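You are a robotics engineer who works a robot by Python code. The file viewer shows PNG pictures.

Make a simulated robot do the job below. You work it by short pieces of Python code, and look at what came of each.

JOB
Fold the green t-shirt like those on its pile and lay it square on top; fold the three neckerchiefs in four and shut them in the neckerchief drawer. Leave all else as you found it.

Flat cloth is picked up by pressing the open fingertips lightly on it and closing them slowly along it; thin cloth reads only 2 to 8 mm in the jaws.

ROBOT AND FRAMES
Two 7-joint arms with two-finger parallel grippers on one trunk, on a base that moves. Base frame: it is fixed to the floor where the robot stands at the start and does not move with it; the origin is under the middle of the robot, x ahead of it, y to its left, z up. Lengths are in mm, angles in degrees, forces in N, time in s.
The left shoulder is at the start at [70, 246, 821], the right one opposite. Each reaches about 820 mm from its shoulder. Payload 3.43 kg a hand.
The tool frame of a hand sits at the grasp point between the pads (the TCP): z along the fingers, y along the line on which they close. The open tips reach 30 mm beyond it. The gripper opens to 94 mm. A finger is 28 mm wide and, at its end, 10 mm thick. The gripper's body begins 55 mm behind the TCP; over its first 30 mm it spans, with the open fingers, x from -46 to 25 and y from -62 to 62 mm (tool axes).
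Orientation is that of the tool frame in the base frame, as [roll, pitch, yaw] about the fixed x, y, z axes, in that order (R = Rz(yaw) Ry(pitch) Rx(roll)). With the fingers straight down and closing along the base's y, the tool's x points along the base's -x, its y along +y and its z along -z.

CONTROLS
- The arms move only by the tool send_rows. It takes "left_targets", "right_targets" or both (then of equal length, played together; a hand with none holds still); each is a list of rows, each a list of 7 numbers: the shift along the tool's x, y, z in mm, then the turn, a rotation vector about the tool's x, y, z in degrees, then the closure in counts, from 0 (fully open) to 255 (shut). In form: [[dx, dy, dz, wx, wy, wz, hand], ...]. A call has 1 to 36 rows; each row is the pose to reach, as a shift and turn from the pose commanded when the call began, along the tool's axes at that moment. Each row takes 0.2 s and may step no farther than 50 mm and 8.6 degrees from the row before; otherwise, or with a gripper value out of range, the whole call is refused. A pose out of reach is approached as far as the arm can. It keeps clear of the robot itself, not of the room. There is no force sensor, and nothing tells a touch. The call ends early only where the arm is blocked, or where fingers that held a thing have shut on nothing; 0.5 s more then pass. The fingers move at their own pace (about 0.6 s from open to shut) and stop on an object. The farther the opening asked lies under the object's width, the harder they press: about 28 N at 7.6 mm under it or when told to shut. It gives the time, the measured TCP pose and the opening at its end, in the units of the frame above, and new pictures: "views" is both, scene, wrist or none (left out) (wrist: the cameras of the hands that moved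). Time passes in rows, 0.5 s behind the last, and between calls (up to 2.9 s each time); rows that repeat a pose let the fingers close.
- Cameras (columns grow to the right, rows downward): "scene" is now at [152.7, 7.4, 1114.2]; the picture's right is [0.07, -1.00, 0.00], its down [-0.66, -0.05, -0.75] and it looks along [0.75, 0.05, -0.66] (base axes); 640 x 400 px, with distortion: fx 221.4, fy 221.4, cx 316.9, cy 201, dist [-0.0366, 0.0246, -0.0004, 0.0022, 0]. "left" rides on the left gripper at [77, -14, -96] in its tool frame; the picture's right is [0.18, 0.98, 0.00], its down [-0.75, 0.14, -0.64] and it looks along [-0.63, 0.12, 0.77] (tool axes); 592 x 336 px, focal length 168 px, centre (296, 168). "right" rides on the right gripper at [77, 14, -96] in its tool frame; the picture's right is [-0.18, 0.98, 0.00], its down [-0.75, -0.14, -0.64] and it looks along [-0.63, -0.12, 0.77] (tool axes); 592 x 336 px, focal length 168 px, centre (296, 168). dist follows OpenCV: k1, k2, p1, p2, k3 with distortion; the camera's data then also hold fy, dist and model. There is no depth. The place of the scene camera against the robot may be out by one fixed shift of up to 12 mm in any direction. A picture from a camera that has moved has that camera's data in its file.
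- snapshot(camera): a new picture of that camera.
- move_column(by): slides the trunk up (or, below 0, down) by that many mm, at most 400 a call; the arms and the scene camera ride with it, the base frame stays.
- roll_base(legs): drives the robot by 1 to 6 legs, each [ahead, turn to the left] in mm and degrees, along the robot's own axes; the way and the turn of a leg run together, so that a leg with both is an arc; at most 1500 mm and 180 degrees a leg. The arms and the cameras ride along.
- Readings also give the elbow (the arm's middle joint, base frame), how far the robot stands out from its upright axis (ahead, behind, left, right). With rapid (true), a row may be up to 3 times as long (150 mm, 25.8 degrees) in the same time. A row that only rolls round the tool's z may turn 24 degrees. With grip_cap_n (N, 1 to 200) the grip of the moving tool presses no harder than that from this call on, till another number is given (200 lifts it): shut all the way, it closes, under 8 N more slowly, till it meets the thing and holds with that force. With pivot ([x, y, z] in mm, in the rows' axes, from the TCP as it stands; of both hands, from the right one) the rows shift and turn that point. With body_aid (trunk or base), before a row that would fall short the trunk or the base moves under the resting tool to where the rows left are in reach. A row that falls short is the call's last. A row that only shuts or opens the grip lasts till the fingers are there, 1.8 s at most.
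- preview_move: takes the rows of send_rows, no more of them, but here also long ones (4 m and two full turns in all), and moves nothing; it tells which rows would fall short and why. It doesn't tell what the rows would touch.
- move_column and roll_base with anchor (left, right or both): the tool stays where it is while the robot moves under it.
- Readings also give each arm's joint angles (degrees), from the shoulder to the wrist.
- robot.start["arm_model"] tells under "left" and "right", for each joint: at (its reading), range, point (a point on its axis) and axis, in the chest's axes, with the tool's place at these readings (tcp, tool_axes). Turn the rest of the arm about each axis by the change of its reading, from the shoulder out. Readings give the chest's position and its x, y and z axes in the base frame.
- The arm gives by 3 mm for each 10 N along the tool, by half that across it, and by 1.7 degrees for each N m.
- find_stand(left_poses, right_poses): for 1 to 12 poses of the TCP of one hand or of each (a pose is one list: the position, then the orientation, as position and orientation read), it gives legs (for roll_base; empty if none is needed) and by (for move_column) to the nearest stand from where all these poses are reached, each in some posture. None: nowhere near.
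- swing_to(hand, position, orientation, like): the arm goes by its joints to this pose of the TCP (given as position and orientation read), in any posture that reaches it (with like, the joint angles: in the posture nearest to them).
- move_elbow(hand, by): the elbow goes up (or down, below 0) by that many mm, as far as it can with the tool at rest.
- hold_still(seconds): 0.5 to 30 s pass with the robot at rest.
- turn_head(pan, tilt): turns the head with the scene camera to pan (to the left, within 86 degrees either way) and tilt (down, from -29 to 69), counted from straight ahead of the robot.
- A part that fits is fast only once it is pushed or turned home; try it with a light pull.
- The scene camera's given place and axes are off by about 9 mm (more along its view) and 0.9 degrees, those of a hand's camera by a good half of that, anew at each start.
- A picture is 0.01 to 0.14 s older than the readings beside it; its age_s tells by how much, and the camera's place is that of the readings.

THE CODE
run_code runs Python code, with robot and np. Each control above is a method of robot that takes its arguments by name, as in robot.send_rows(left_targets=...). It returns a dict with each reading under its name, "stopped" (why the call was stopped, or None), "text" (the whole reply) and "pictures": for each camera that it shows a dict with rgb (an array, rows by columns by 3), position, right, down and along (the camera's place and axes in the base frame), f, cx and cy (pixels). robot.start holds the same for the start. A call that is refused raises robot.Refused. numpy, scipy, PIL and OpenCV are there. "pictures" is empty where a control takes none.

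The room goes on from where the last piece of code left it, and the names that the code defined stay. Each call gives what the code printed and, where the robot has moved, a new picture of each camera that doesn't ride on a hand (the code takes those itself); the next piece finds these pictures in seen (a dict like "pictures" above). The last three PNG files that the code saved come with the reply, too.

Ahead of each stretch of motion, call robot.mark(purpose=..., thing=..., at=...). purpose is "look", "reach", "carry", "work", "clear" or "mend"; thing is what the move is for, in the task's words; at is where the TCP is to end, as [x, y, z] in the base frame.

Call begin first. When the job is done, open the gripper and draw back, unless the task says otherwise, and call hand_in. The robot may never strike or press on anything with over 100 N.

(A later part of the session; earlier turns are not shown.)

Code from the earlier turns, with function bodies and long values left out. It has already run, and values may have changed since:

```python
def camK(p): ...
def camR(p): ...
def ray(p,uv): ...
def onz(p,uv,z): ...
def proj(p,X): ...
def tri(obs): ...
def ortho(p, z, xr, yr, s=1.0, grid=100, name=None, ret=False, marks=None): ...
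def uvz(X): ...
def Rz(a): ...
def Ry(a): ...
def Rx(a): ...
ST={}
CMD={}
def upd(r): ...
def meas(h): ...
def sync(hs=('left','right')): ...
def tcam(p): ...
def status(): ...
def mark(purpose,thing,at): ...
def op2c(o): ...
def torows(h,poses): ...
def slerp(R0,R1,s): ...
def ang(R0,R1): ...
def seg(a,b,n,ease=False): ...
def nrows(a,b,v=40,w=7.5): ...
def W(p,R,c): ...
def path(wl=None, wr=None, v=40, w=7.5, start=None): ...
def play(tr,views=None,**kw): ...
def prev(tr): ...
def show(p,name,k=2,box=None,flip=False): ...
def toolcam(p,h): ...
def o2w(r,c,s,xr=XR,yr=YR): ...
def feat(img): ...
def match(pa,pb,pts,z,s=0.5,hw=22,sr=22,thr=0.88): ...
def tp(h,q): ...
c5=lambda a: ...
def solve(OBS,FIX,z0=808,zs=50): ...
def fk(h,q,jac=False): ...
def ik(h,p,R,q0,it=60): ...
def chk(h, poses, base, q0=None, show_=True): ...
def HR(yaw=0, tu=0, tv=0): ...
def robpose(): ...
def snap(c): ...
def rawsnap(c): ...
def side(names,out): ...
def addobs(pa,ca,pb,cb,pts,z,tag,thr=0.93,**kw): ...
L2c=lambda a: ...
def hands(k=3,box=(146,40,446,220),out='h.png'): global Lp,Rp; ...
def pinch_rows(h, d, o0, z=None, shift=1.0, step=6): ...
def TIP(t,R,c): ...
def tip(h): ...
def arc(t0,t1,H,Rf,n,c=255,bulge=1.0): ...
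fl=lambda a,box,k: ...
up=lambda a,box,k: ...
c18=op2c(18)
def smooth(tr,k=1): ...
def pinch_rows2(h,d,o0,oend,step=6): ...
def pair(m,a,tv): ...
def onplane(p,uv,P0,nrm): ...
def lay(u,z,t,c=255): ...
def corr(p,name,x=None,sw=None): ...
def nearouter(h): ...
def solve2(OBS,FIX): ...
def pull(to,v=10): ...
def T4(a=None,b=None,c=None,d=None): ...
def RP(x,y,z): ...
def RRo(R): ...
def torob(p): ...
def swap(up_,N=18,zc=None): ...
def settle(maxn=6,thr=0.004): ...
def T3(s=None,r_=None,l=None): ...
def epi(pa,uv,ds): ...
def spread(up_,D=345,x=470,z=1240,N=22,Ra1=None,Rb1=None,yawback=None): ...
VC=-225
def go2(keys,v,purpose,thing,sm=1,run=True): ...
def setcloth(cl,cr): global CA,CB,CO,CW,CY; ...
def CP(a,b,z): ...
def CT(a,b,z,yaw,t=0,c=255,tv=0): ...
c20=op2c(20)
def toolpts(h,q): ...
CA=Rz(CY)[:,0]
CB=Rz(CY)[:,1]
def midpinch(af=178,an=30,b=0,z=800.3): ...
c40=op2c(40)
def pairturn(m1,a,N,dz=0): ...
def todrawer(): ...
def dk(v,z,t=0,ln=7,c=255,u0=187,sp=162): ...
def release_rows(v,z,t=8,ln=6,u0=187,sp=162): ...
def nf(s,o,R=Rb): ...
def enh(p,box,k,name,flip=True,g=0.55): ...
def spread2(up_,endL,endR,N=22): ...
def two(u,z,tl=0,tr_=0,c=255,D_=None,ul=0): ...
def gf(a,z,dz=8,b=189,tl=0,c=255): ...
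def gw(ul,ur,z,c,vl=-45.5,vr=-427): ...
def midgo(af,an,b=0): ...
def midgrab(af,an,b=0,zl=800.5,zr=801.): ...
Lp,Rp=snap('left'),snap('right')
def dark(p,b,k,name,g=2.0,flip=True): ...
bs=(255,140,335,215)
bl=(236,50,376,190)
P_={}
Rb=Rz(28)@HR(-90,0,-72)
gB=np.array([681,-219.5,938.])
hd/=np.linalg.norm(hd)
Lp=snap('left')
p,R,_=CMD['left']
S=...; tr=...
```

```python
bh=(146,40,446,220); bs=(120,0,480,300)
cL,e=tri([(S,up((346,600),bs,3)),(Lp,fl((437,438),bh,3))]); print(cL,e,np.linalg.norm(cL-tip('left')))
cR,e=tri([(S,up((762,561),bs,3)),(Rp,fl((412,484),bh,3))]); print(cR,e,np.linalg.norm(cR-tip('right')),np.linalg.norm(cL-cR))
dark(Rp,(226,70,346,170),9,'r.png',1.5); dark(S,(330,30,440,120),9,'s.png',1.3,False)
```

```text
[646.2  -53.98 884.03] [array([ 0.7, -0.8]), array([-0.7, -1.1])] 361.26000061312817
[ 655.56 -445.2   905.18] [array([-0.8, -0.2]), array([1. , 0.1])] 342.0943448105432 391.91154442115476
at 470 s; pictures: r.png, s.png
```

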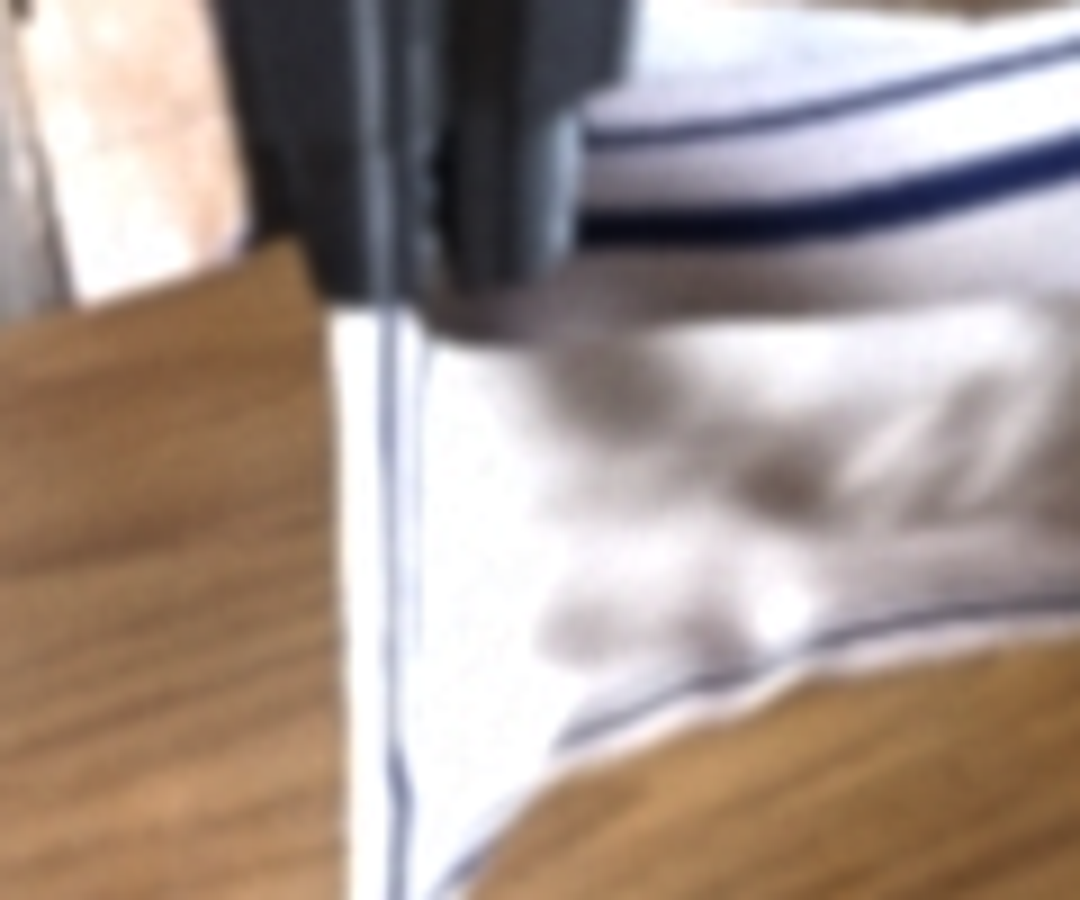

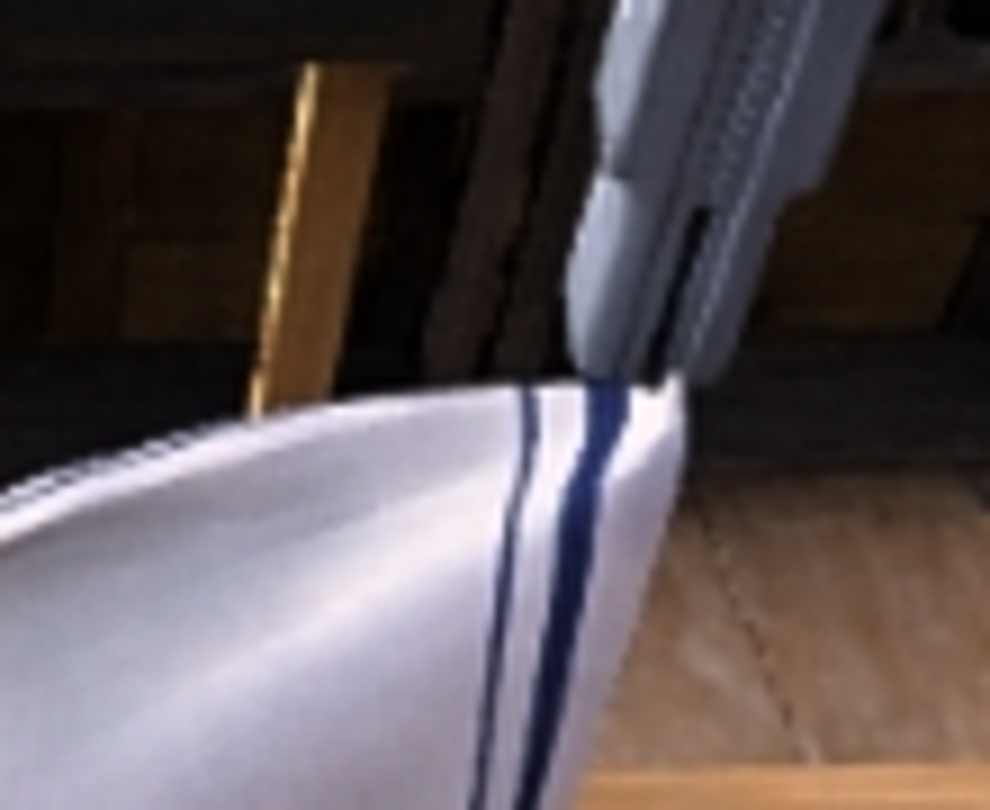

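```python
def tw(u,z,dz=20,D_=379):
    return TIP([u,VC+D_/2,z],HR(-90),255),TIP([u,VC-D_/2,z-dz],HR(172),255)
keys=[tw(570,1215,12,375),tw(516,1192),tw(529,1160),tw(600,1122),tw(700,1057,21),tw(808,965,24)]
go2(keys,[16,14,11,20,24,24],'work','white neckerchief: lay its lower half on the table',2)
S=snap('scene'); hands(3)
ortho(S,803,(420,860),(-480,30),2,name='o.png',grid=50)
```

```text
31 every row is in reach
left pos [807.78 -35.66 995.1 ] cmd [808.  -35.5 995. ] z-axis [0.0, -0.0, -1.0] y-axis [1.0, 0.0, 0.0] open 1.8 elbow [ 524.41  142.73 1216.  ] q [106.3, 40.8, 69.8, 78.3, -44.9, -100.4, -21.9]
right pos [ 807.4 -414.2  970.8] cmd [ 808.  -414.5  971. ] z-axis [-0.0, 0.0, -1.0] y-axis [-0.14, -0.99, -0.0] open 1.3 elbow [ 535.04 -607.75 1192.  ] q [98.3, 23.3, 76.6, 67.8, -47.8, -100.8, -100.5]
t 476.6 robot [ 203.75 -255.43] -2.7 chest z 1158.7 out [710.0, 270.0, 490.0, 410.0] stopped None
at 477 s; pictures: scene, h.png, o.png
```

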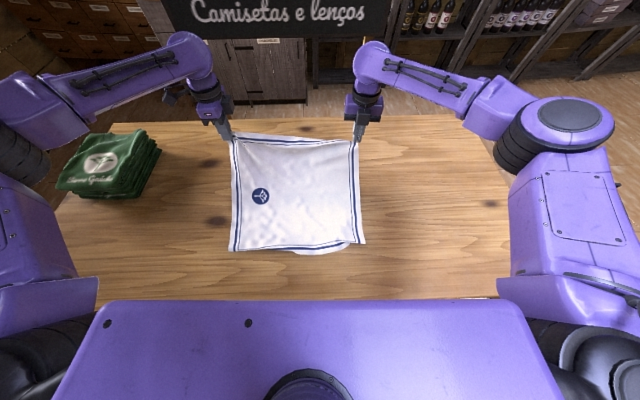

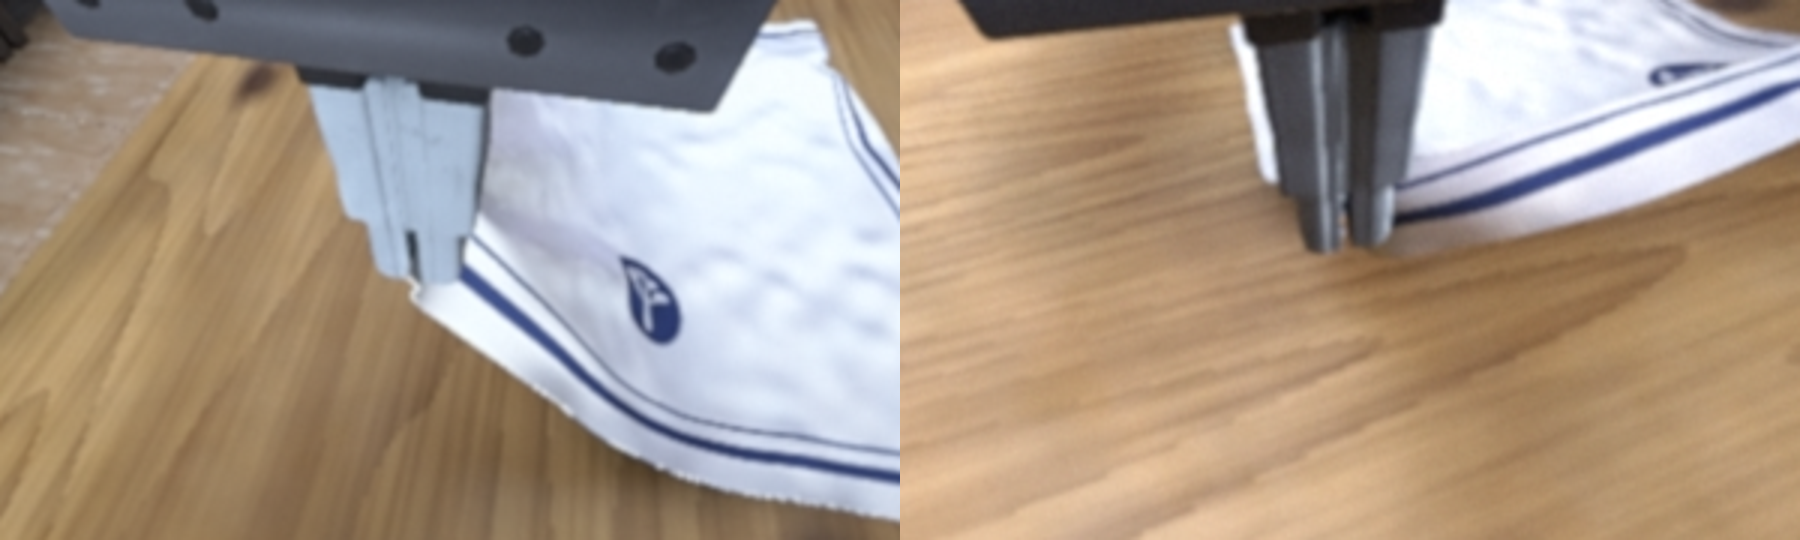

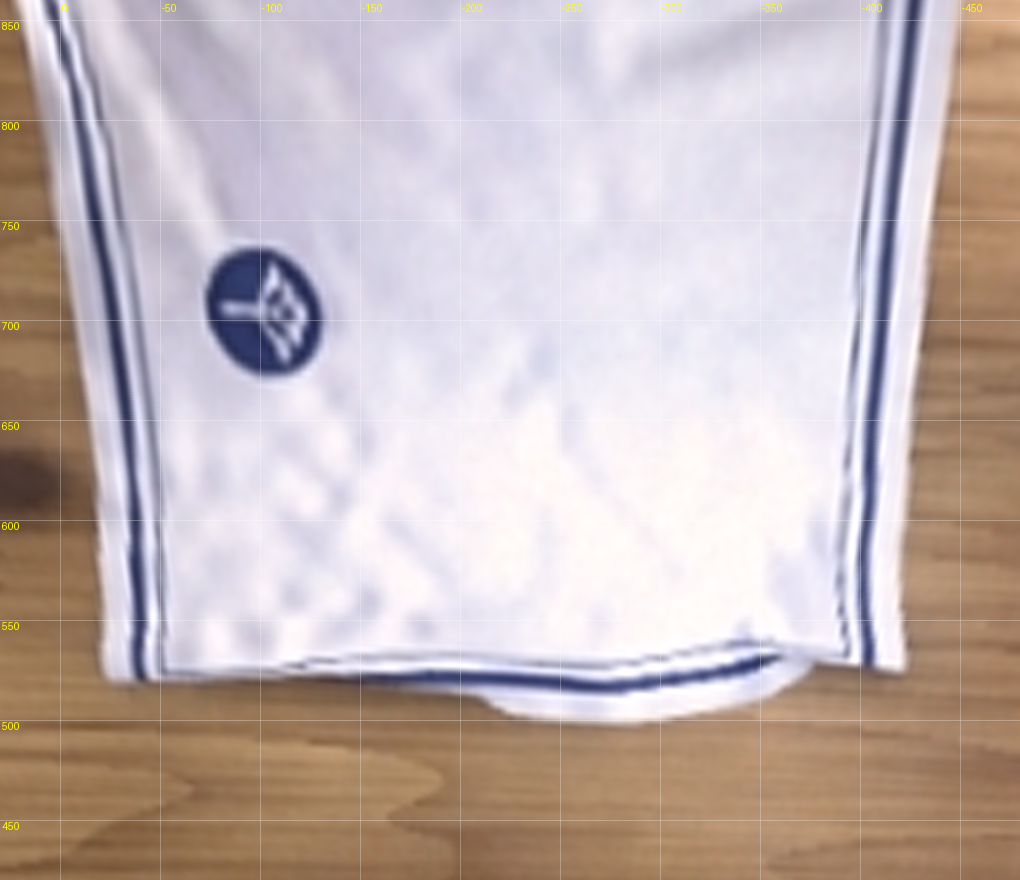

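```python
def tw(u,z,dz=24,D_=379,t=0):
    return TIP([u,VC+D_/2,z],HR(-90,t),255),TIP([u,VC-D_/2,z-dz],HR(172,t),255)
go2([tw(885,968,24,379,12)],14,'mend','white neckerchief: draw its tucked hem out',1)
S=snap('scene'); hands(3)
ortho(S,803,(460,900),(-480,30),2,name='o.png',grid=50)
```

```text
6 every row is in reach
left pos [879.16 -35.51 997.1 ] cmd [878.76 -35.5  997.34] z-axis [0.21, 0.0, -0.98] y-axis [0.98, 0.0, 0.21] open 1.8 elbow [ 541.47  116.77 1209.  ] q [103.5, 35.1, 70.9, 67.1, -56.2, -88.1, -30.7]
right pos [ 878.66 -414.33  973.  ] cmd [ 878.76 -414.5   973.34] z-axis [0.21, 0.0, -0.98] y-axis [-0.13, -0.99, -0.03] open 1.3 elbow [ 545.44 -576.29 1181.  ] q [95.4, 17.0, 79.0, 54.5, -60.6, -90.0, -110.5]
t 478.8 robot [ 203.75 -255.43] -2.7 chest z 1159.5 out [760.0, 270.0, 460.0, 380.0] stopped None
at 479 s; pictures: scene, h.png, o.png
```

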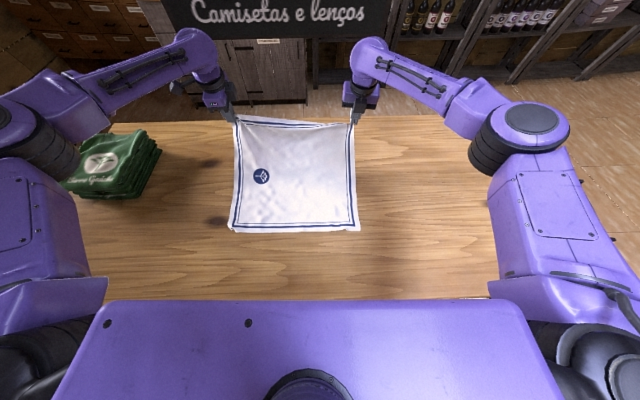

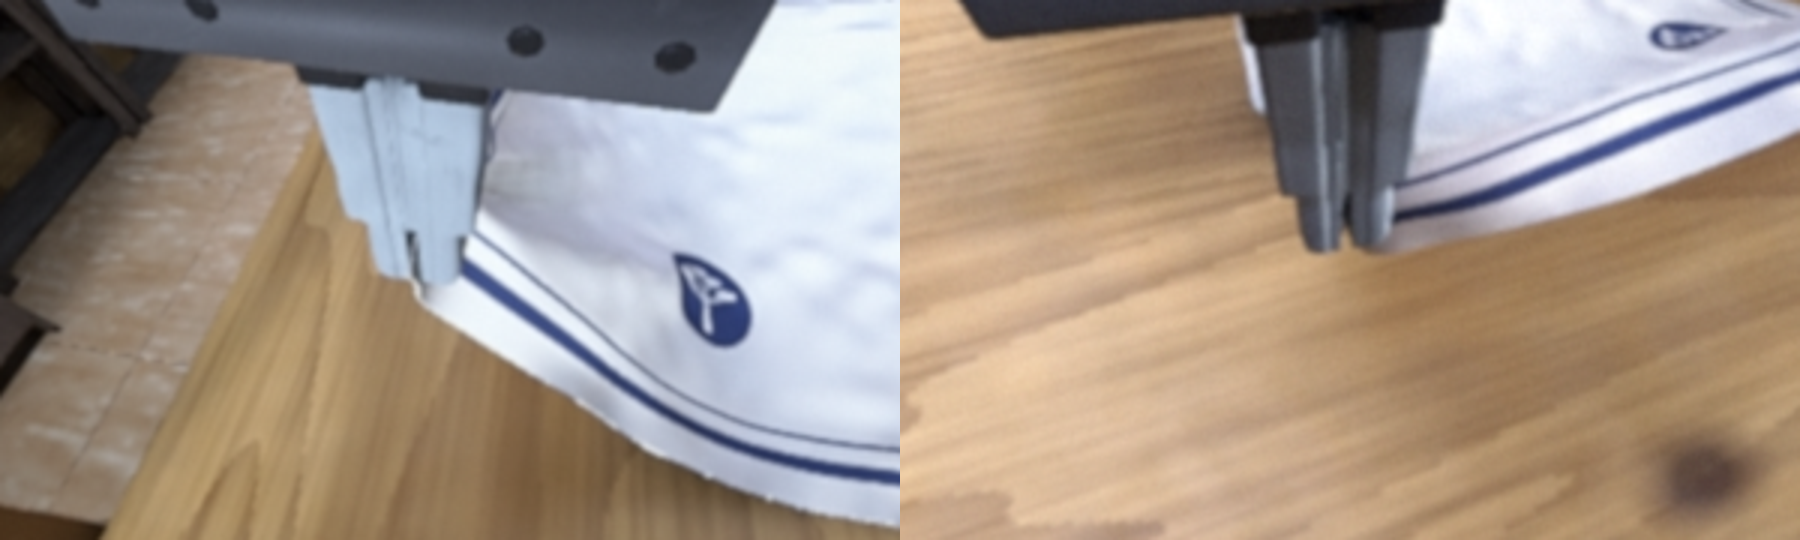

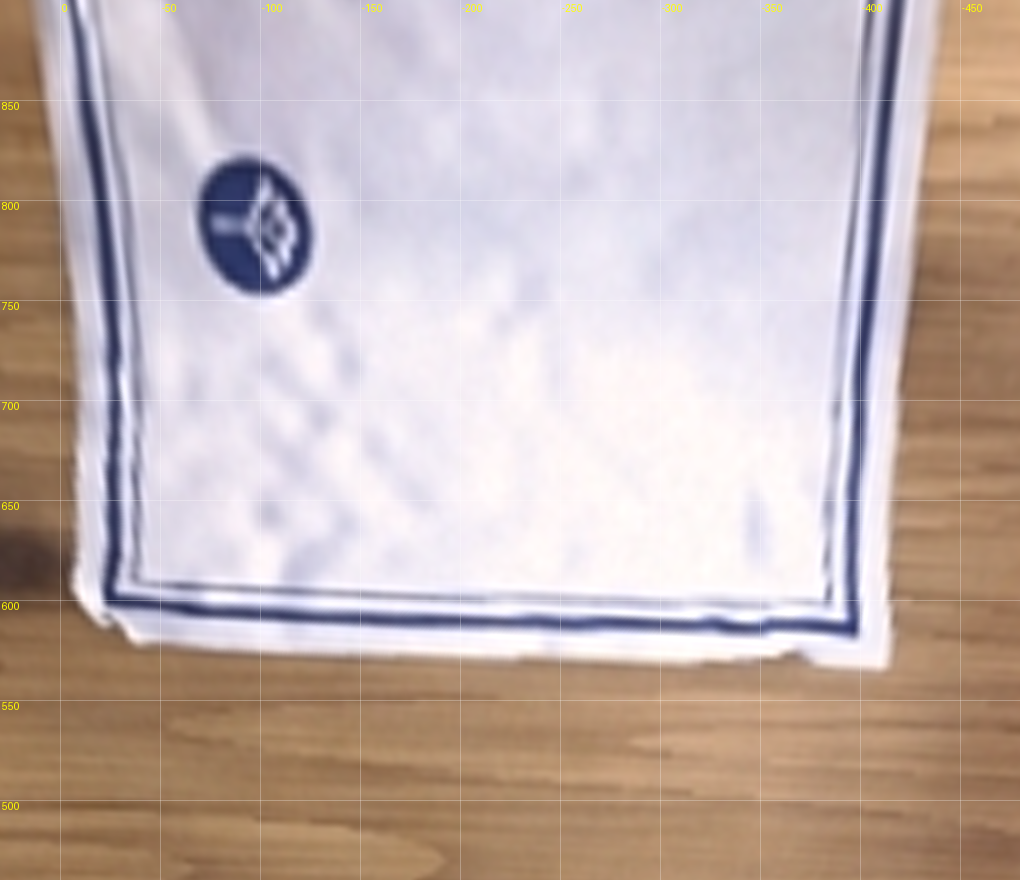

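```python
setcloth((581,-6),(566,-413))
def gf(al,zl,ar,zr,t=0,tr_=0,c=255): return CT(al,189,zl,-90,t,c),CT(ar,-196,zr,174,tr_,c)
keys=[gf(208,968,210,960,4,8),gf(122,902,128,894,0,14),gf(70,846,80,842,0,20),gf(44,815,56,816,0,24)]
go2(keys,[16,24,20,12],'work','white neckerchief: fold it in half',1)
S=snap('scene'); hands(3)
ortho(S,805,(500,850),(-470,50),2,name='o.png',grid=50)
```

```text
cloth [ 573.5 -209.5    0. ] -2.1106827690929 407.276318977669
20 every row is in reach
left pos [624.86 -22.75 845.3 ] cmd [624.43 -22.25 845.  ] z-axis [0.0, 0.0, -1.0] y-axis [1.0, -0.03, 0.0] open 1.8 elbow [ 445.02  228.5  1167.  ] q [100.0, 64.5, 57.3, 121.5, -76.5, -80.1, -8.9]
right pos [ 610.08 -406.81  844.  ] cmd [ 610.05 -406.98  843.41] z-axis [0.4, -0.01, -0.91] y-axis [-0.13, -0.99, -0.05] open 1.3 elbow [ 473.71 -708.67 1149.  ] q [91.6, 46.4, 61.3, 130.1, -110.2, -81.2, -55.0]
t 483.8 robot [ 203.75 -255.43] -2.7 chest z 1157.2 out [460.0, 270.0, 570.0, 510.0] stopped None
at 484 s; pictures: scene, h.png, o.png
```

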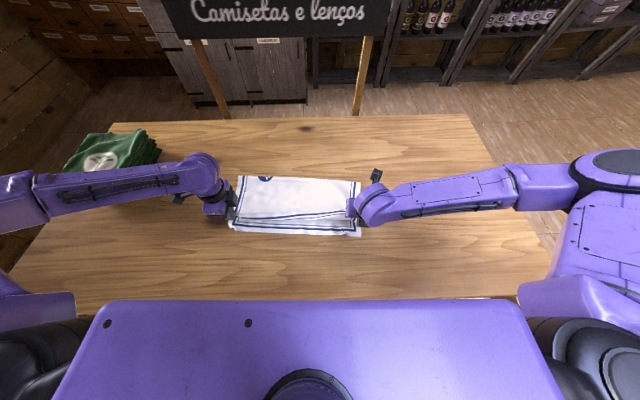

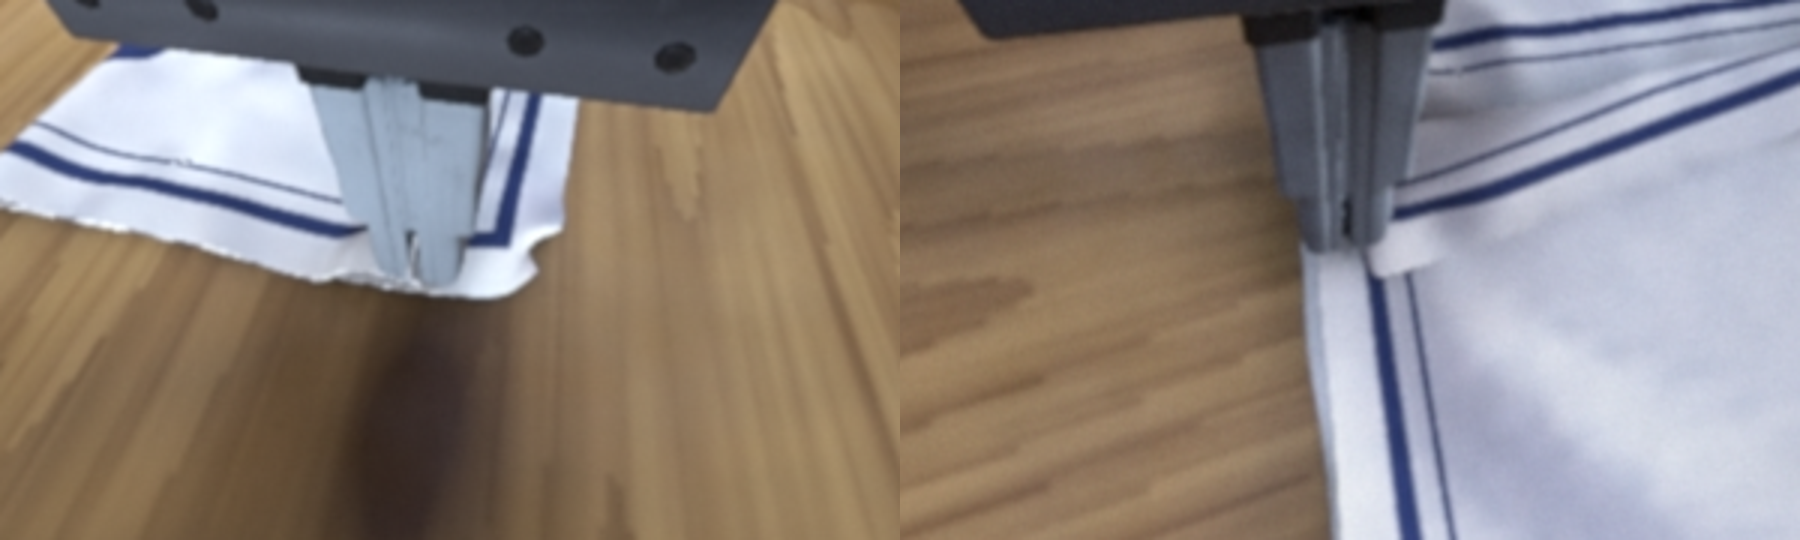

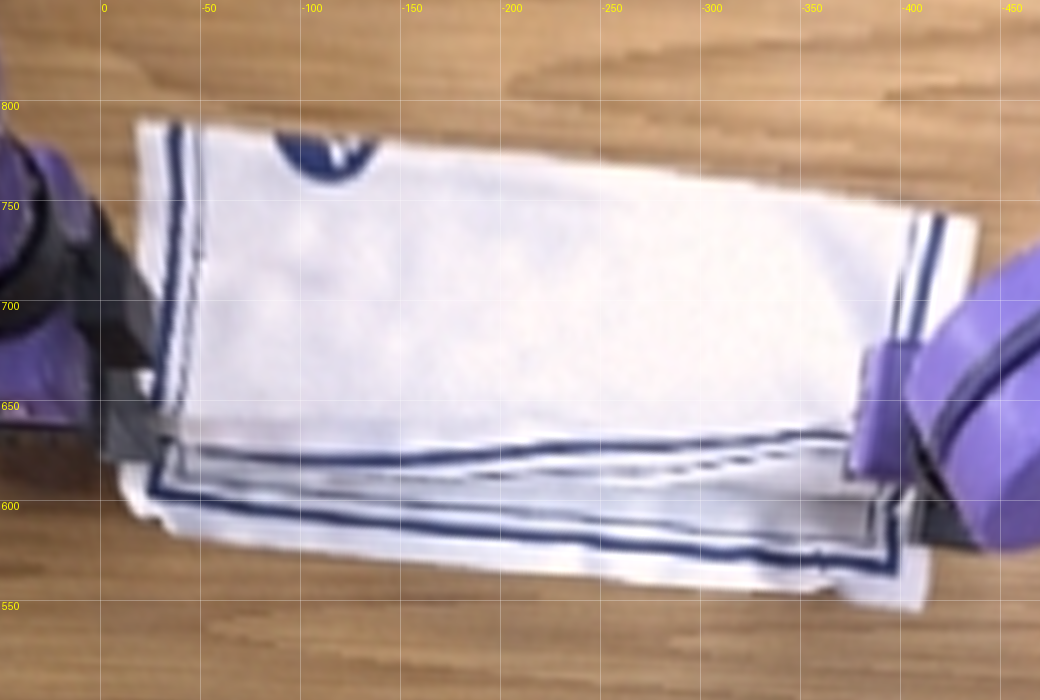

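```python
setcloth((585,-8),(546,-411))
def gf(al,zl,ar,zr,t=0,tr_=0,c=255): return CT(al,189,zl,-90,t,c),CT(ar,-197,zr,176,tr_,c)
print((tip('left')-CO)@CA,(tip('left')-CO)@CB,(tip('right')-CO)@CA,(tip('right')-CO)@CB)
for T in (40,50,60):
    keys=[gf(120,895,150,885,0,26),gf(205,958,228,935,5,30),gf(125,895,150,880,8,T-8),gf(75,845,110,842,10,T-3),gf(50,816,92,820,12,T)]
    go2(keys,[26,26,26,20,12],'mend','white neckerchief: square its fold',1,run=False)
```

```text
cloth [ 565.5 -209.5    0. ] -5.527540151656173 404.88269906233336
40.620169660253104 192.05701810060498 75.54486462488845 -191.5433803371797
21 every row is in reach
21 every row is in reach
22 every row is in reach
at 484 s; pictures: scene
```

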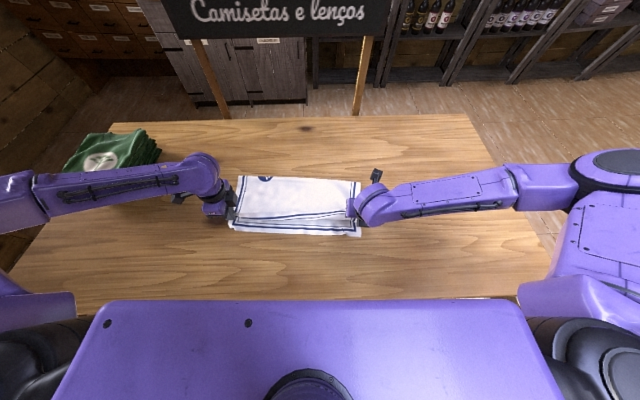

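```python
def gf(al,zl,ar,zr,t=0,tr_=0,c=255): return CT(al,191,zl,-90,t,c),CT(ar,-193,zr,177,tr_,c)
keys=[gf(120,900,150,888,0,26),gf(214,974,234,942,5,30),gf(214,974,234,942,5,32),gf(127,903,160,899,10,44),gf(80,854,118,860,14,52),gf(48,816,85,821,16,56)]
go2(keys,[28,28,-1,26,20,13],'mend','white neckerchief: square its fold',1)
S=snap('scene'); hands(3)
ortho(S,805,(500,850),(-470,50),2,name='o.png',grid=50)
```

```text
25 every row is in reach
left pos [623.89 -23.2  845.3 ] cmd [623.44 -23.22 844.84] z-axis [0.27, -0.03, -0.96] y-axis [0.96, -0.09, 0.28] open 1.8 elbow [ 412.17  248.24 1158.  ] q [97.8, 72.2, 55.9, 131.4, -102.2, -71.7, -4.9]
right pos [ 606.63 -407.49  838.4 ] cmd [ 606.76 -407.39  837.78] z-axis [0.82, -0.07, -0.56] y-axis [-0.12, -0.99, -0.05] open 1.3 elbow [ 482.08 -689.41 1099.  ] q [79.7, 41.2, 52.8, 133.2, -147.1, -107.6, -23.8]
t 489.5 robot [ 203.75 -255.43] -2.7 chest z 1158.8 out [440.0, 270.0, 590.0, 500.0] stopped None
at 490 s; pictures: scene, h.png, o.png
```

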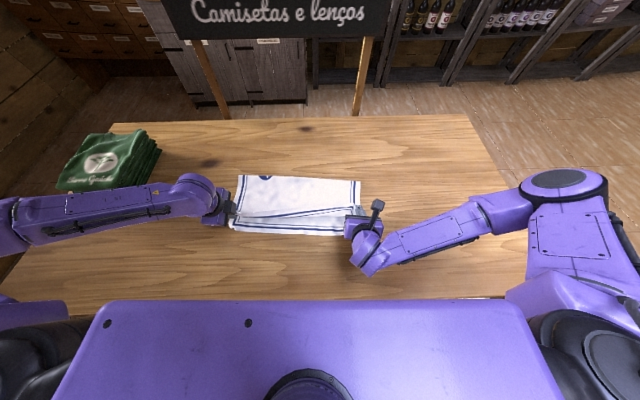

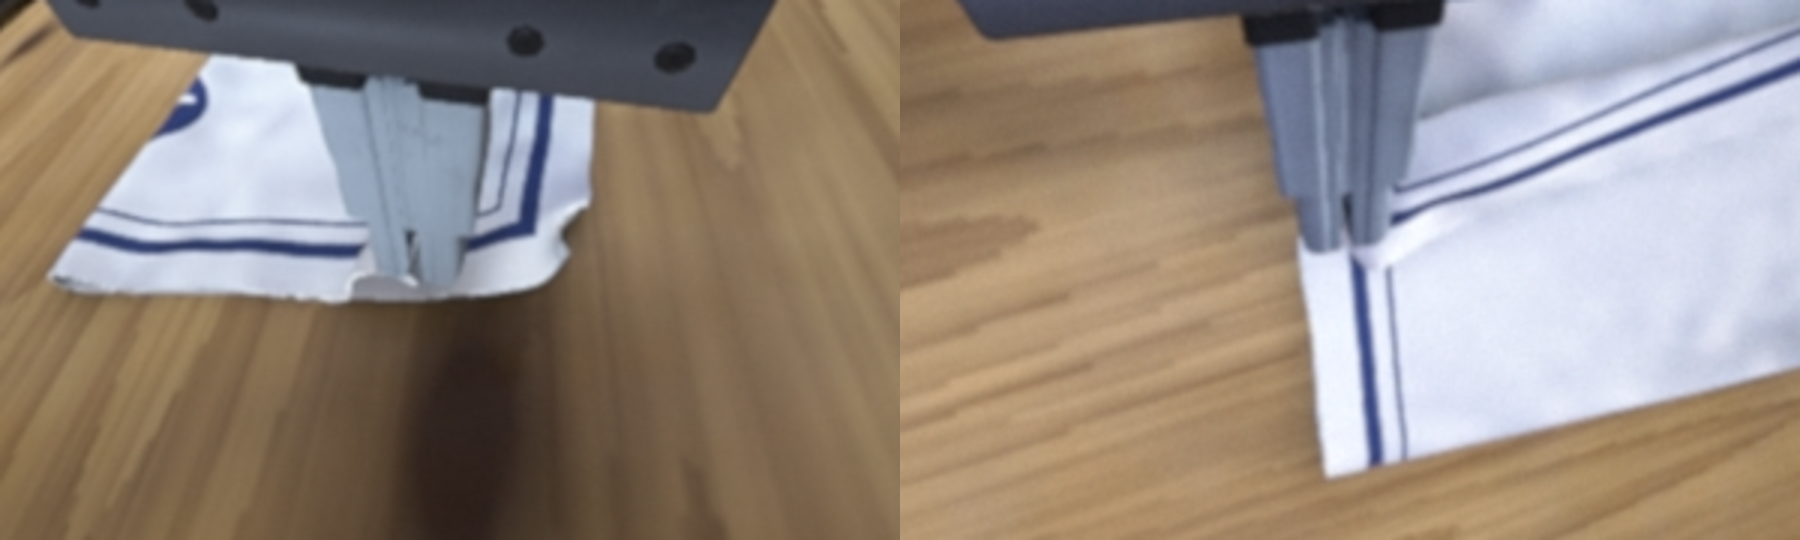

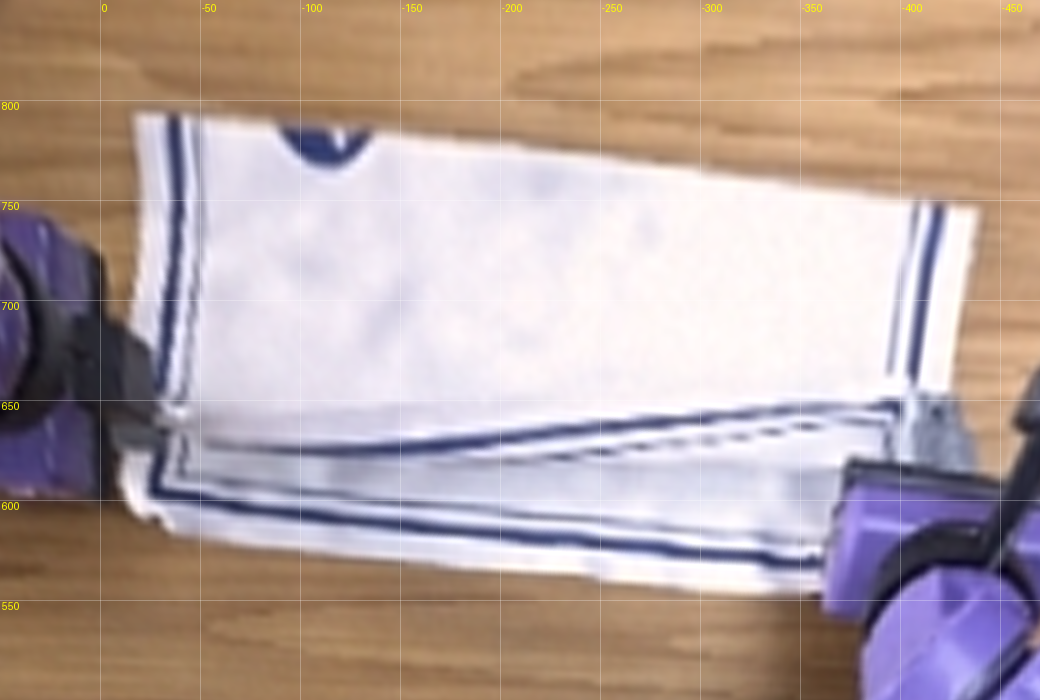

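```python
keys=[gf(44,813,85,821,16,56,c18),gf(38,813,82,822,16,56,c20),gf(14,812,66,830,12,52,c20),gf(8,850,60,860,6,42,c20),(CT(40,170,905,-100,0,c40),CT(75,-185,900,160,25,c20))]
go2(keys,[-2,-1,10,25,35],'clear','white neckerchief folded in half',0)
S=snap('scene'); hands(3)
ortho(S,805,(500,850),(-470,50),2,name='o.png',grid=50)
```

```text
12 every row is in reach
left pos [621.3  -44.21 935.5 ] cmd [621.69 -44.14 935.  ] z-axis [-0.0, -0.0, -1.0] y-axis [0.96, -0.27, 0.0] open 39.8 elbow [ 440.08  229.67 1193.  ] q [108.9, 65.2, 63.8, 126.1, -60.8, -93.4, -16.0]
right pos [ 609.52 -399.59  927.  ] cmd [ 609.71 -399.64  927.19] z-axis [0.42, -0.04, -0.9] y-axis [-0.4, -0.91, -0.15] open 18.2 elbow [ 467.37 -715.73 1167.  ] q [94.3, 48.7, 73.9, 135.3, -93.9, -95.7, -36.6]
t 492.7 robot [ 203.75 -255.43] -2.7 chest z 1158.7 out [460.0, 270.0, 570.0, 520.0] stopped None
at 493 s; pictures: scene, h.png, o.png
```

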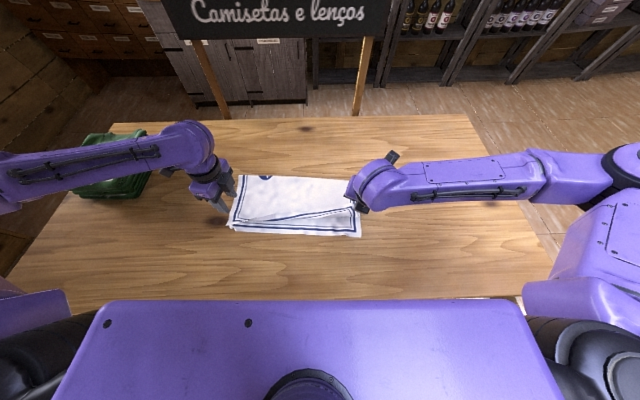

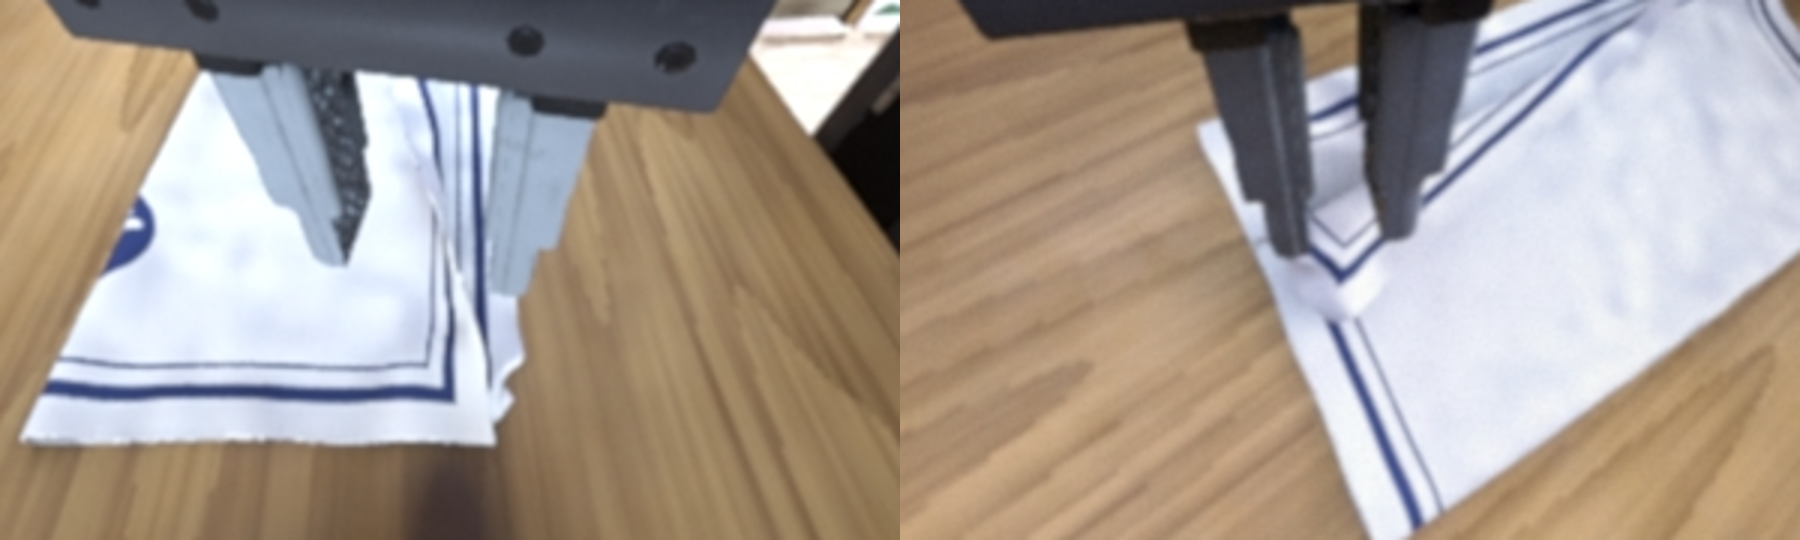

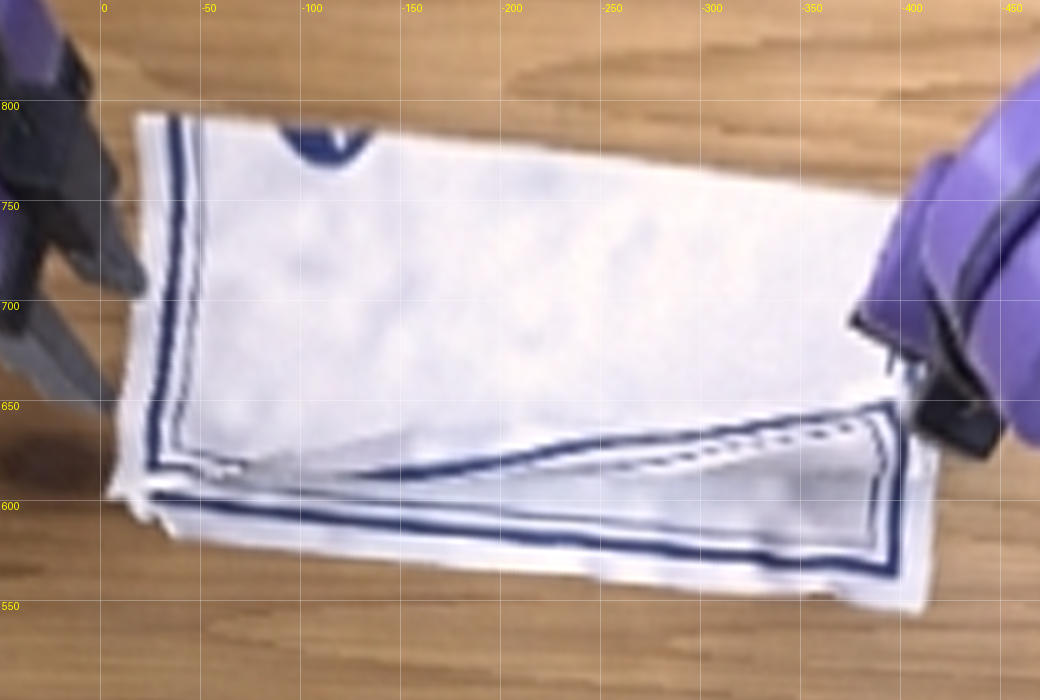

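```python
bh=(146,40,446,220)
uvS=proj(S,[[649,-398,805]])[0]
print(tri([(S,uvS),(Rp,fl((442,280),bh,3))]))
for z in (812,820,830): print(z,onz(Rp,fl((442,322),bh,3),z).round(),onz(Rp,fl((560,200),bh,3),z).round())
dark(Rp,(166,60,346,200),6,'r.png',2.2)
```

```text
(array([ 642.1 , -394.6 ,  818.77]), [array([-0.2, -0.2]), array([0.6, 0.1])])
812 [ 658. -402.  812.] [ 643. -320.  812.]
820 [ 657. -404.  820.] [ 643. -324.  820.]
830 [ 656. -406.  830.] [ 642. -329.  830.]
at 493 s; pictures: r.png
```

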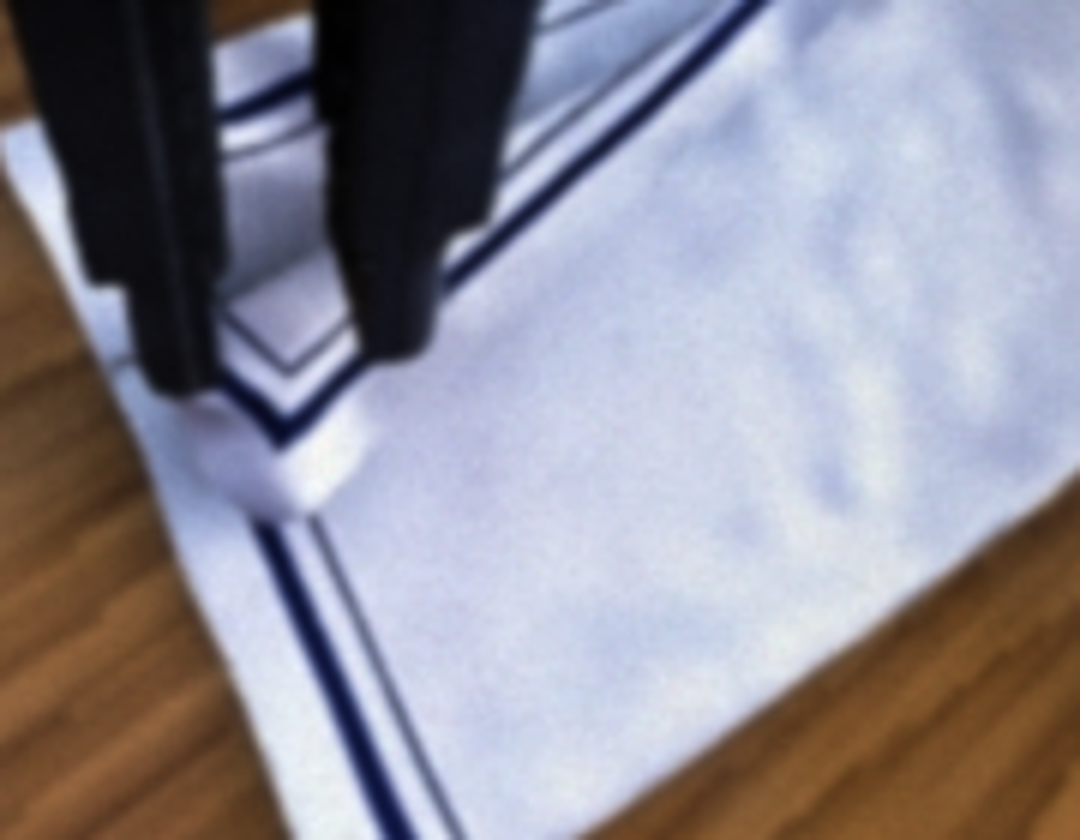

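```python
c60=op2c(62)
ws=[CT(135,-138,850,175,4,c60),CT(142,-138,812,178,0,c60),CT(125,-138,808,178,0,c60),CT(15,-141,809,178,0,c60),CT(-5,-141,816,178,0,c60),CT(-5,-125,880,150,0,c40)]
tr=path(None,ws,v=[32,20,16,15,15,32]); t=prev(tr); print(len(tr['right']),t)
if 'every row' in t:
    mark('work','white neckerchief: smooth its curled edge',ws[-2][0]); play(tr); status()
    S=snap('scene'); hands(3)
    ortho(S,805,(500,850),(-470,50),2,name='o.png',grid=50)
```

```text
22 every row is in reach
left pos [621.94 -44.49 935.1 ] cmd [621.69 -44.14 935.  ] z-axis [-0.0, -0.0, -1.0] y-axis [0.96, -0.27, 0.0] open 39.8 elbow [ 440.08  229.67 1193.  ] q [108.9, 65.2, 63.8, 126.1, -60.8, -93.4, -16.0]
right pos [ 548.03 -333.6   909.9 ] cmd [ 548.48 -333.44  910.  ] z-axis [-0.0, -0.0, -1.0] y-axis [-0.58, -0.81, 0.0] open 40.2 elbow [ 511.79 -658.71 1175.  ] q [95.4, 34.5, 74.6, 126.1, -66.0, -92.6, -28.1]
t 497.6 robot [ 203.75 -255.43] -2.7 chest z 1158.2 out [460.0, 270.0, 570.0, 460.0] stopped None
at 498 s; pictures: scene, h.png, o.png
```

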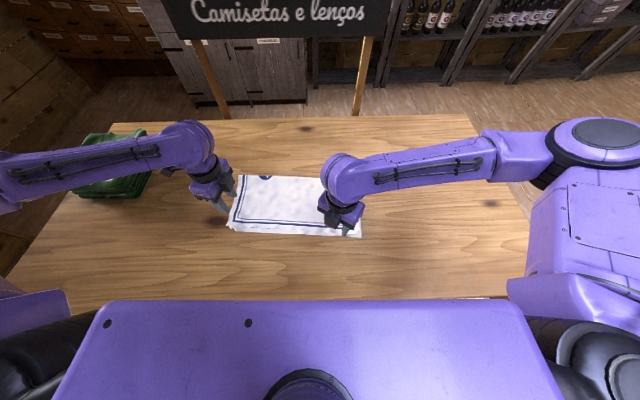

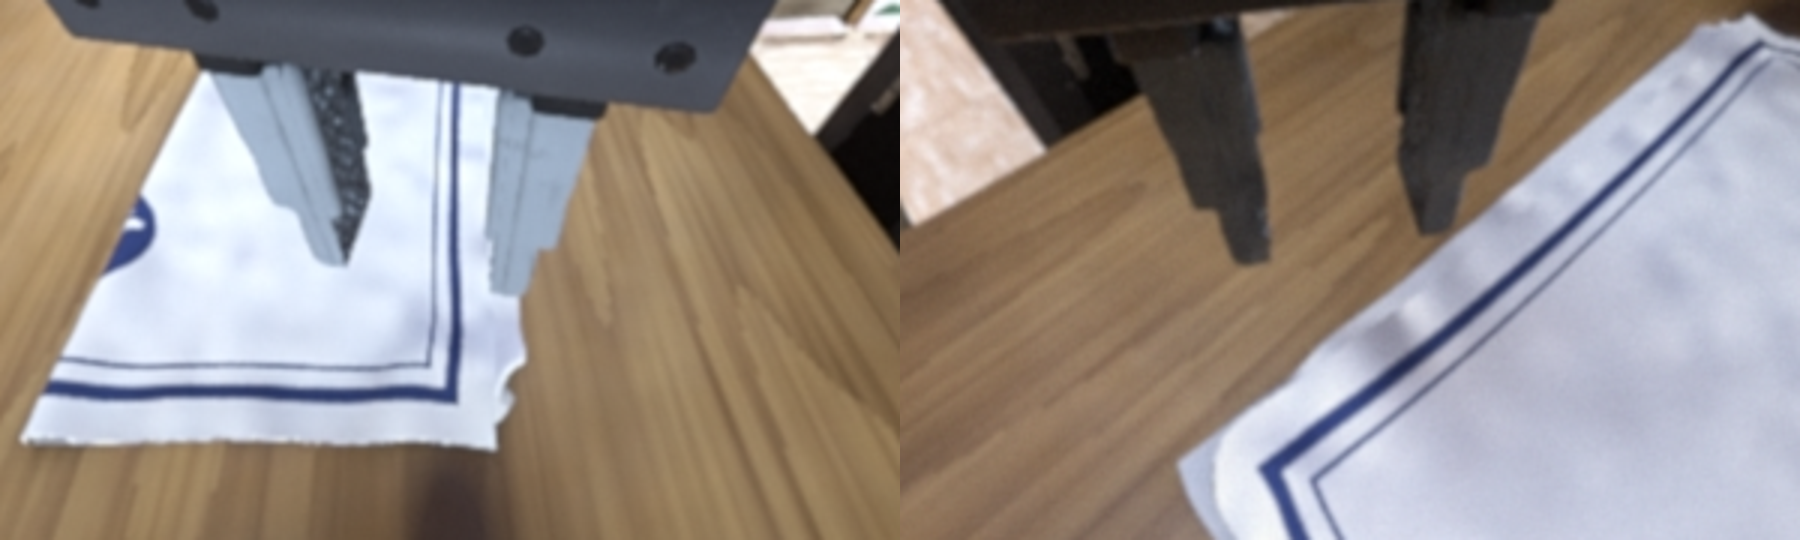

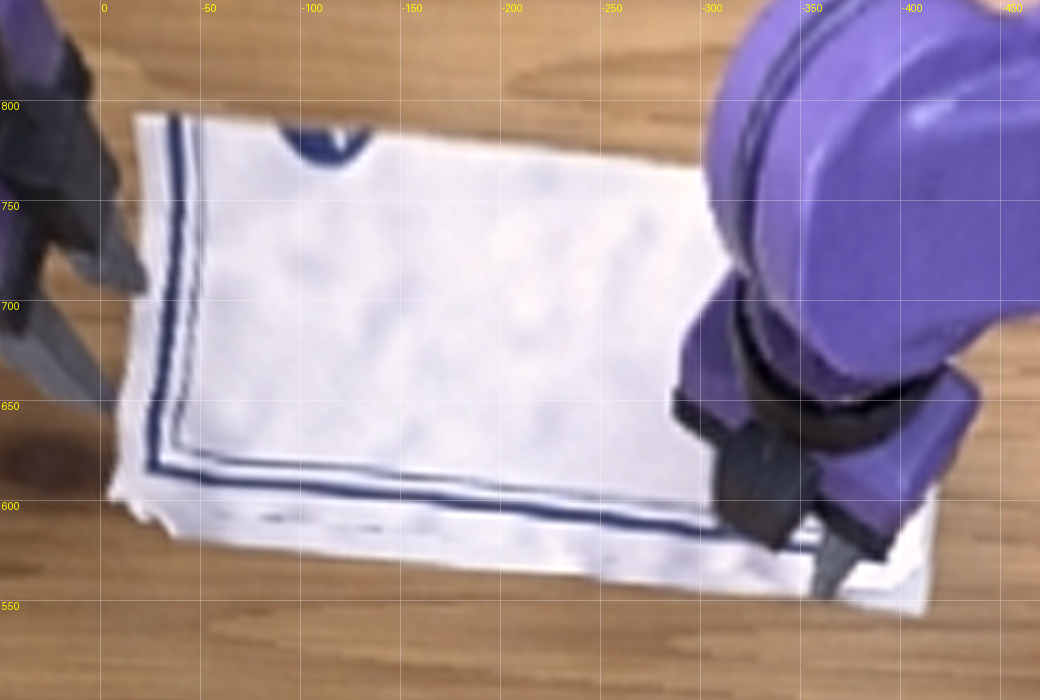

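```python
setcloth((585,-8),(545,-411))
AF,AN=190,15
keys=[(CT(AF-50,90,895,-140,0,c40),CT(AN-8,-70,878,72,3,c40)),(CT(AF,0,852,-180,0,c40),CT(AN,0,852,0,7,c40)),(CT(AF,0,820,-180,0,c40),CT(AN,0,820,0,7,c40))]
go2(keys,[35,35,16],'reach','middle line of the white neckerchief',1)
S=snap('scene'); hands(4,(196,40,396,200))
dk_=lambda p:{**p,'rgb':((p['rgb']/255.)**2.5*255).astype(np.uint8)}
ortho(dk_(Rp),804,(540,630),(-265,-155),6,name='o1.png',grid=10); ortho(dk_(Lp),808,(710,800),(-285,-175),6,name='o2.png',grid=10); side(['o1.png','o2.png'],'o.png'); print(tip('left'),tip('right'))
```

```text
cloth [ 565.  -209.5    0. ] -5.668360383836386 404.9802464318476
23 every row is in reach
left pos [ 753.85 -228.66  850.2 ] cmd [ 754.07 -228.27  850.  ] z-axis [0.0, 0.0, -1.0] y-axis [-0.1, -0.99, -0.01] open 39.8 elbow [ 570.22   39.94 1124.  ] q [83.9, 19.1, 78.8, 76.6, -66.2, -90.5, -97.9]
right pos [ 575.87 -211.14  849.6 ] cmd [ 576.29 -210.62  849.78] z-axis [0.12, -0.01, -0.99] y-axis [0.1, 1.0, -0.0] open 40.2 elbow [ 549.03 -492.8  1218.  ] q [104.7, -0.4, 58.8, 103.9, -70.5, -68.3, 123.5]
t 502.9 robot [ 203.75 -255.43] -2.7 chest z 1159.6 out [650.0, 270.0, 390.0, 310.0] stopped None
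[ 754.07 -228.27  820.  ] [ 579.93 -210.98  820.  ]
at 503 s; pictures: scene, h.png, o.png
```

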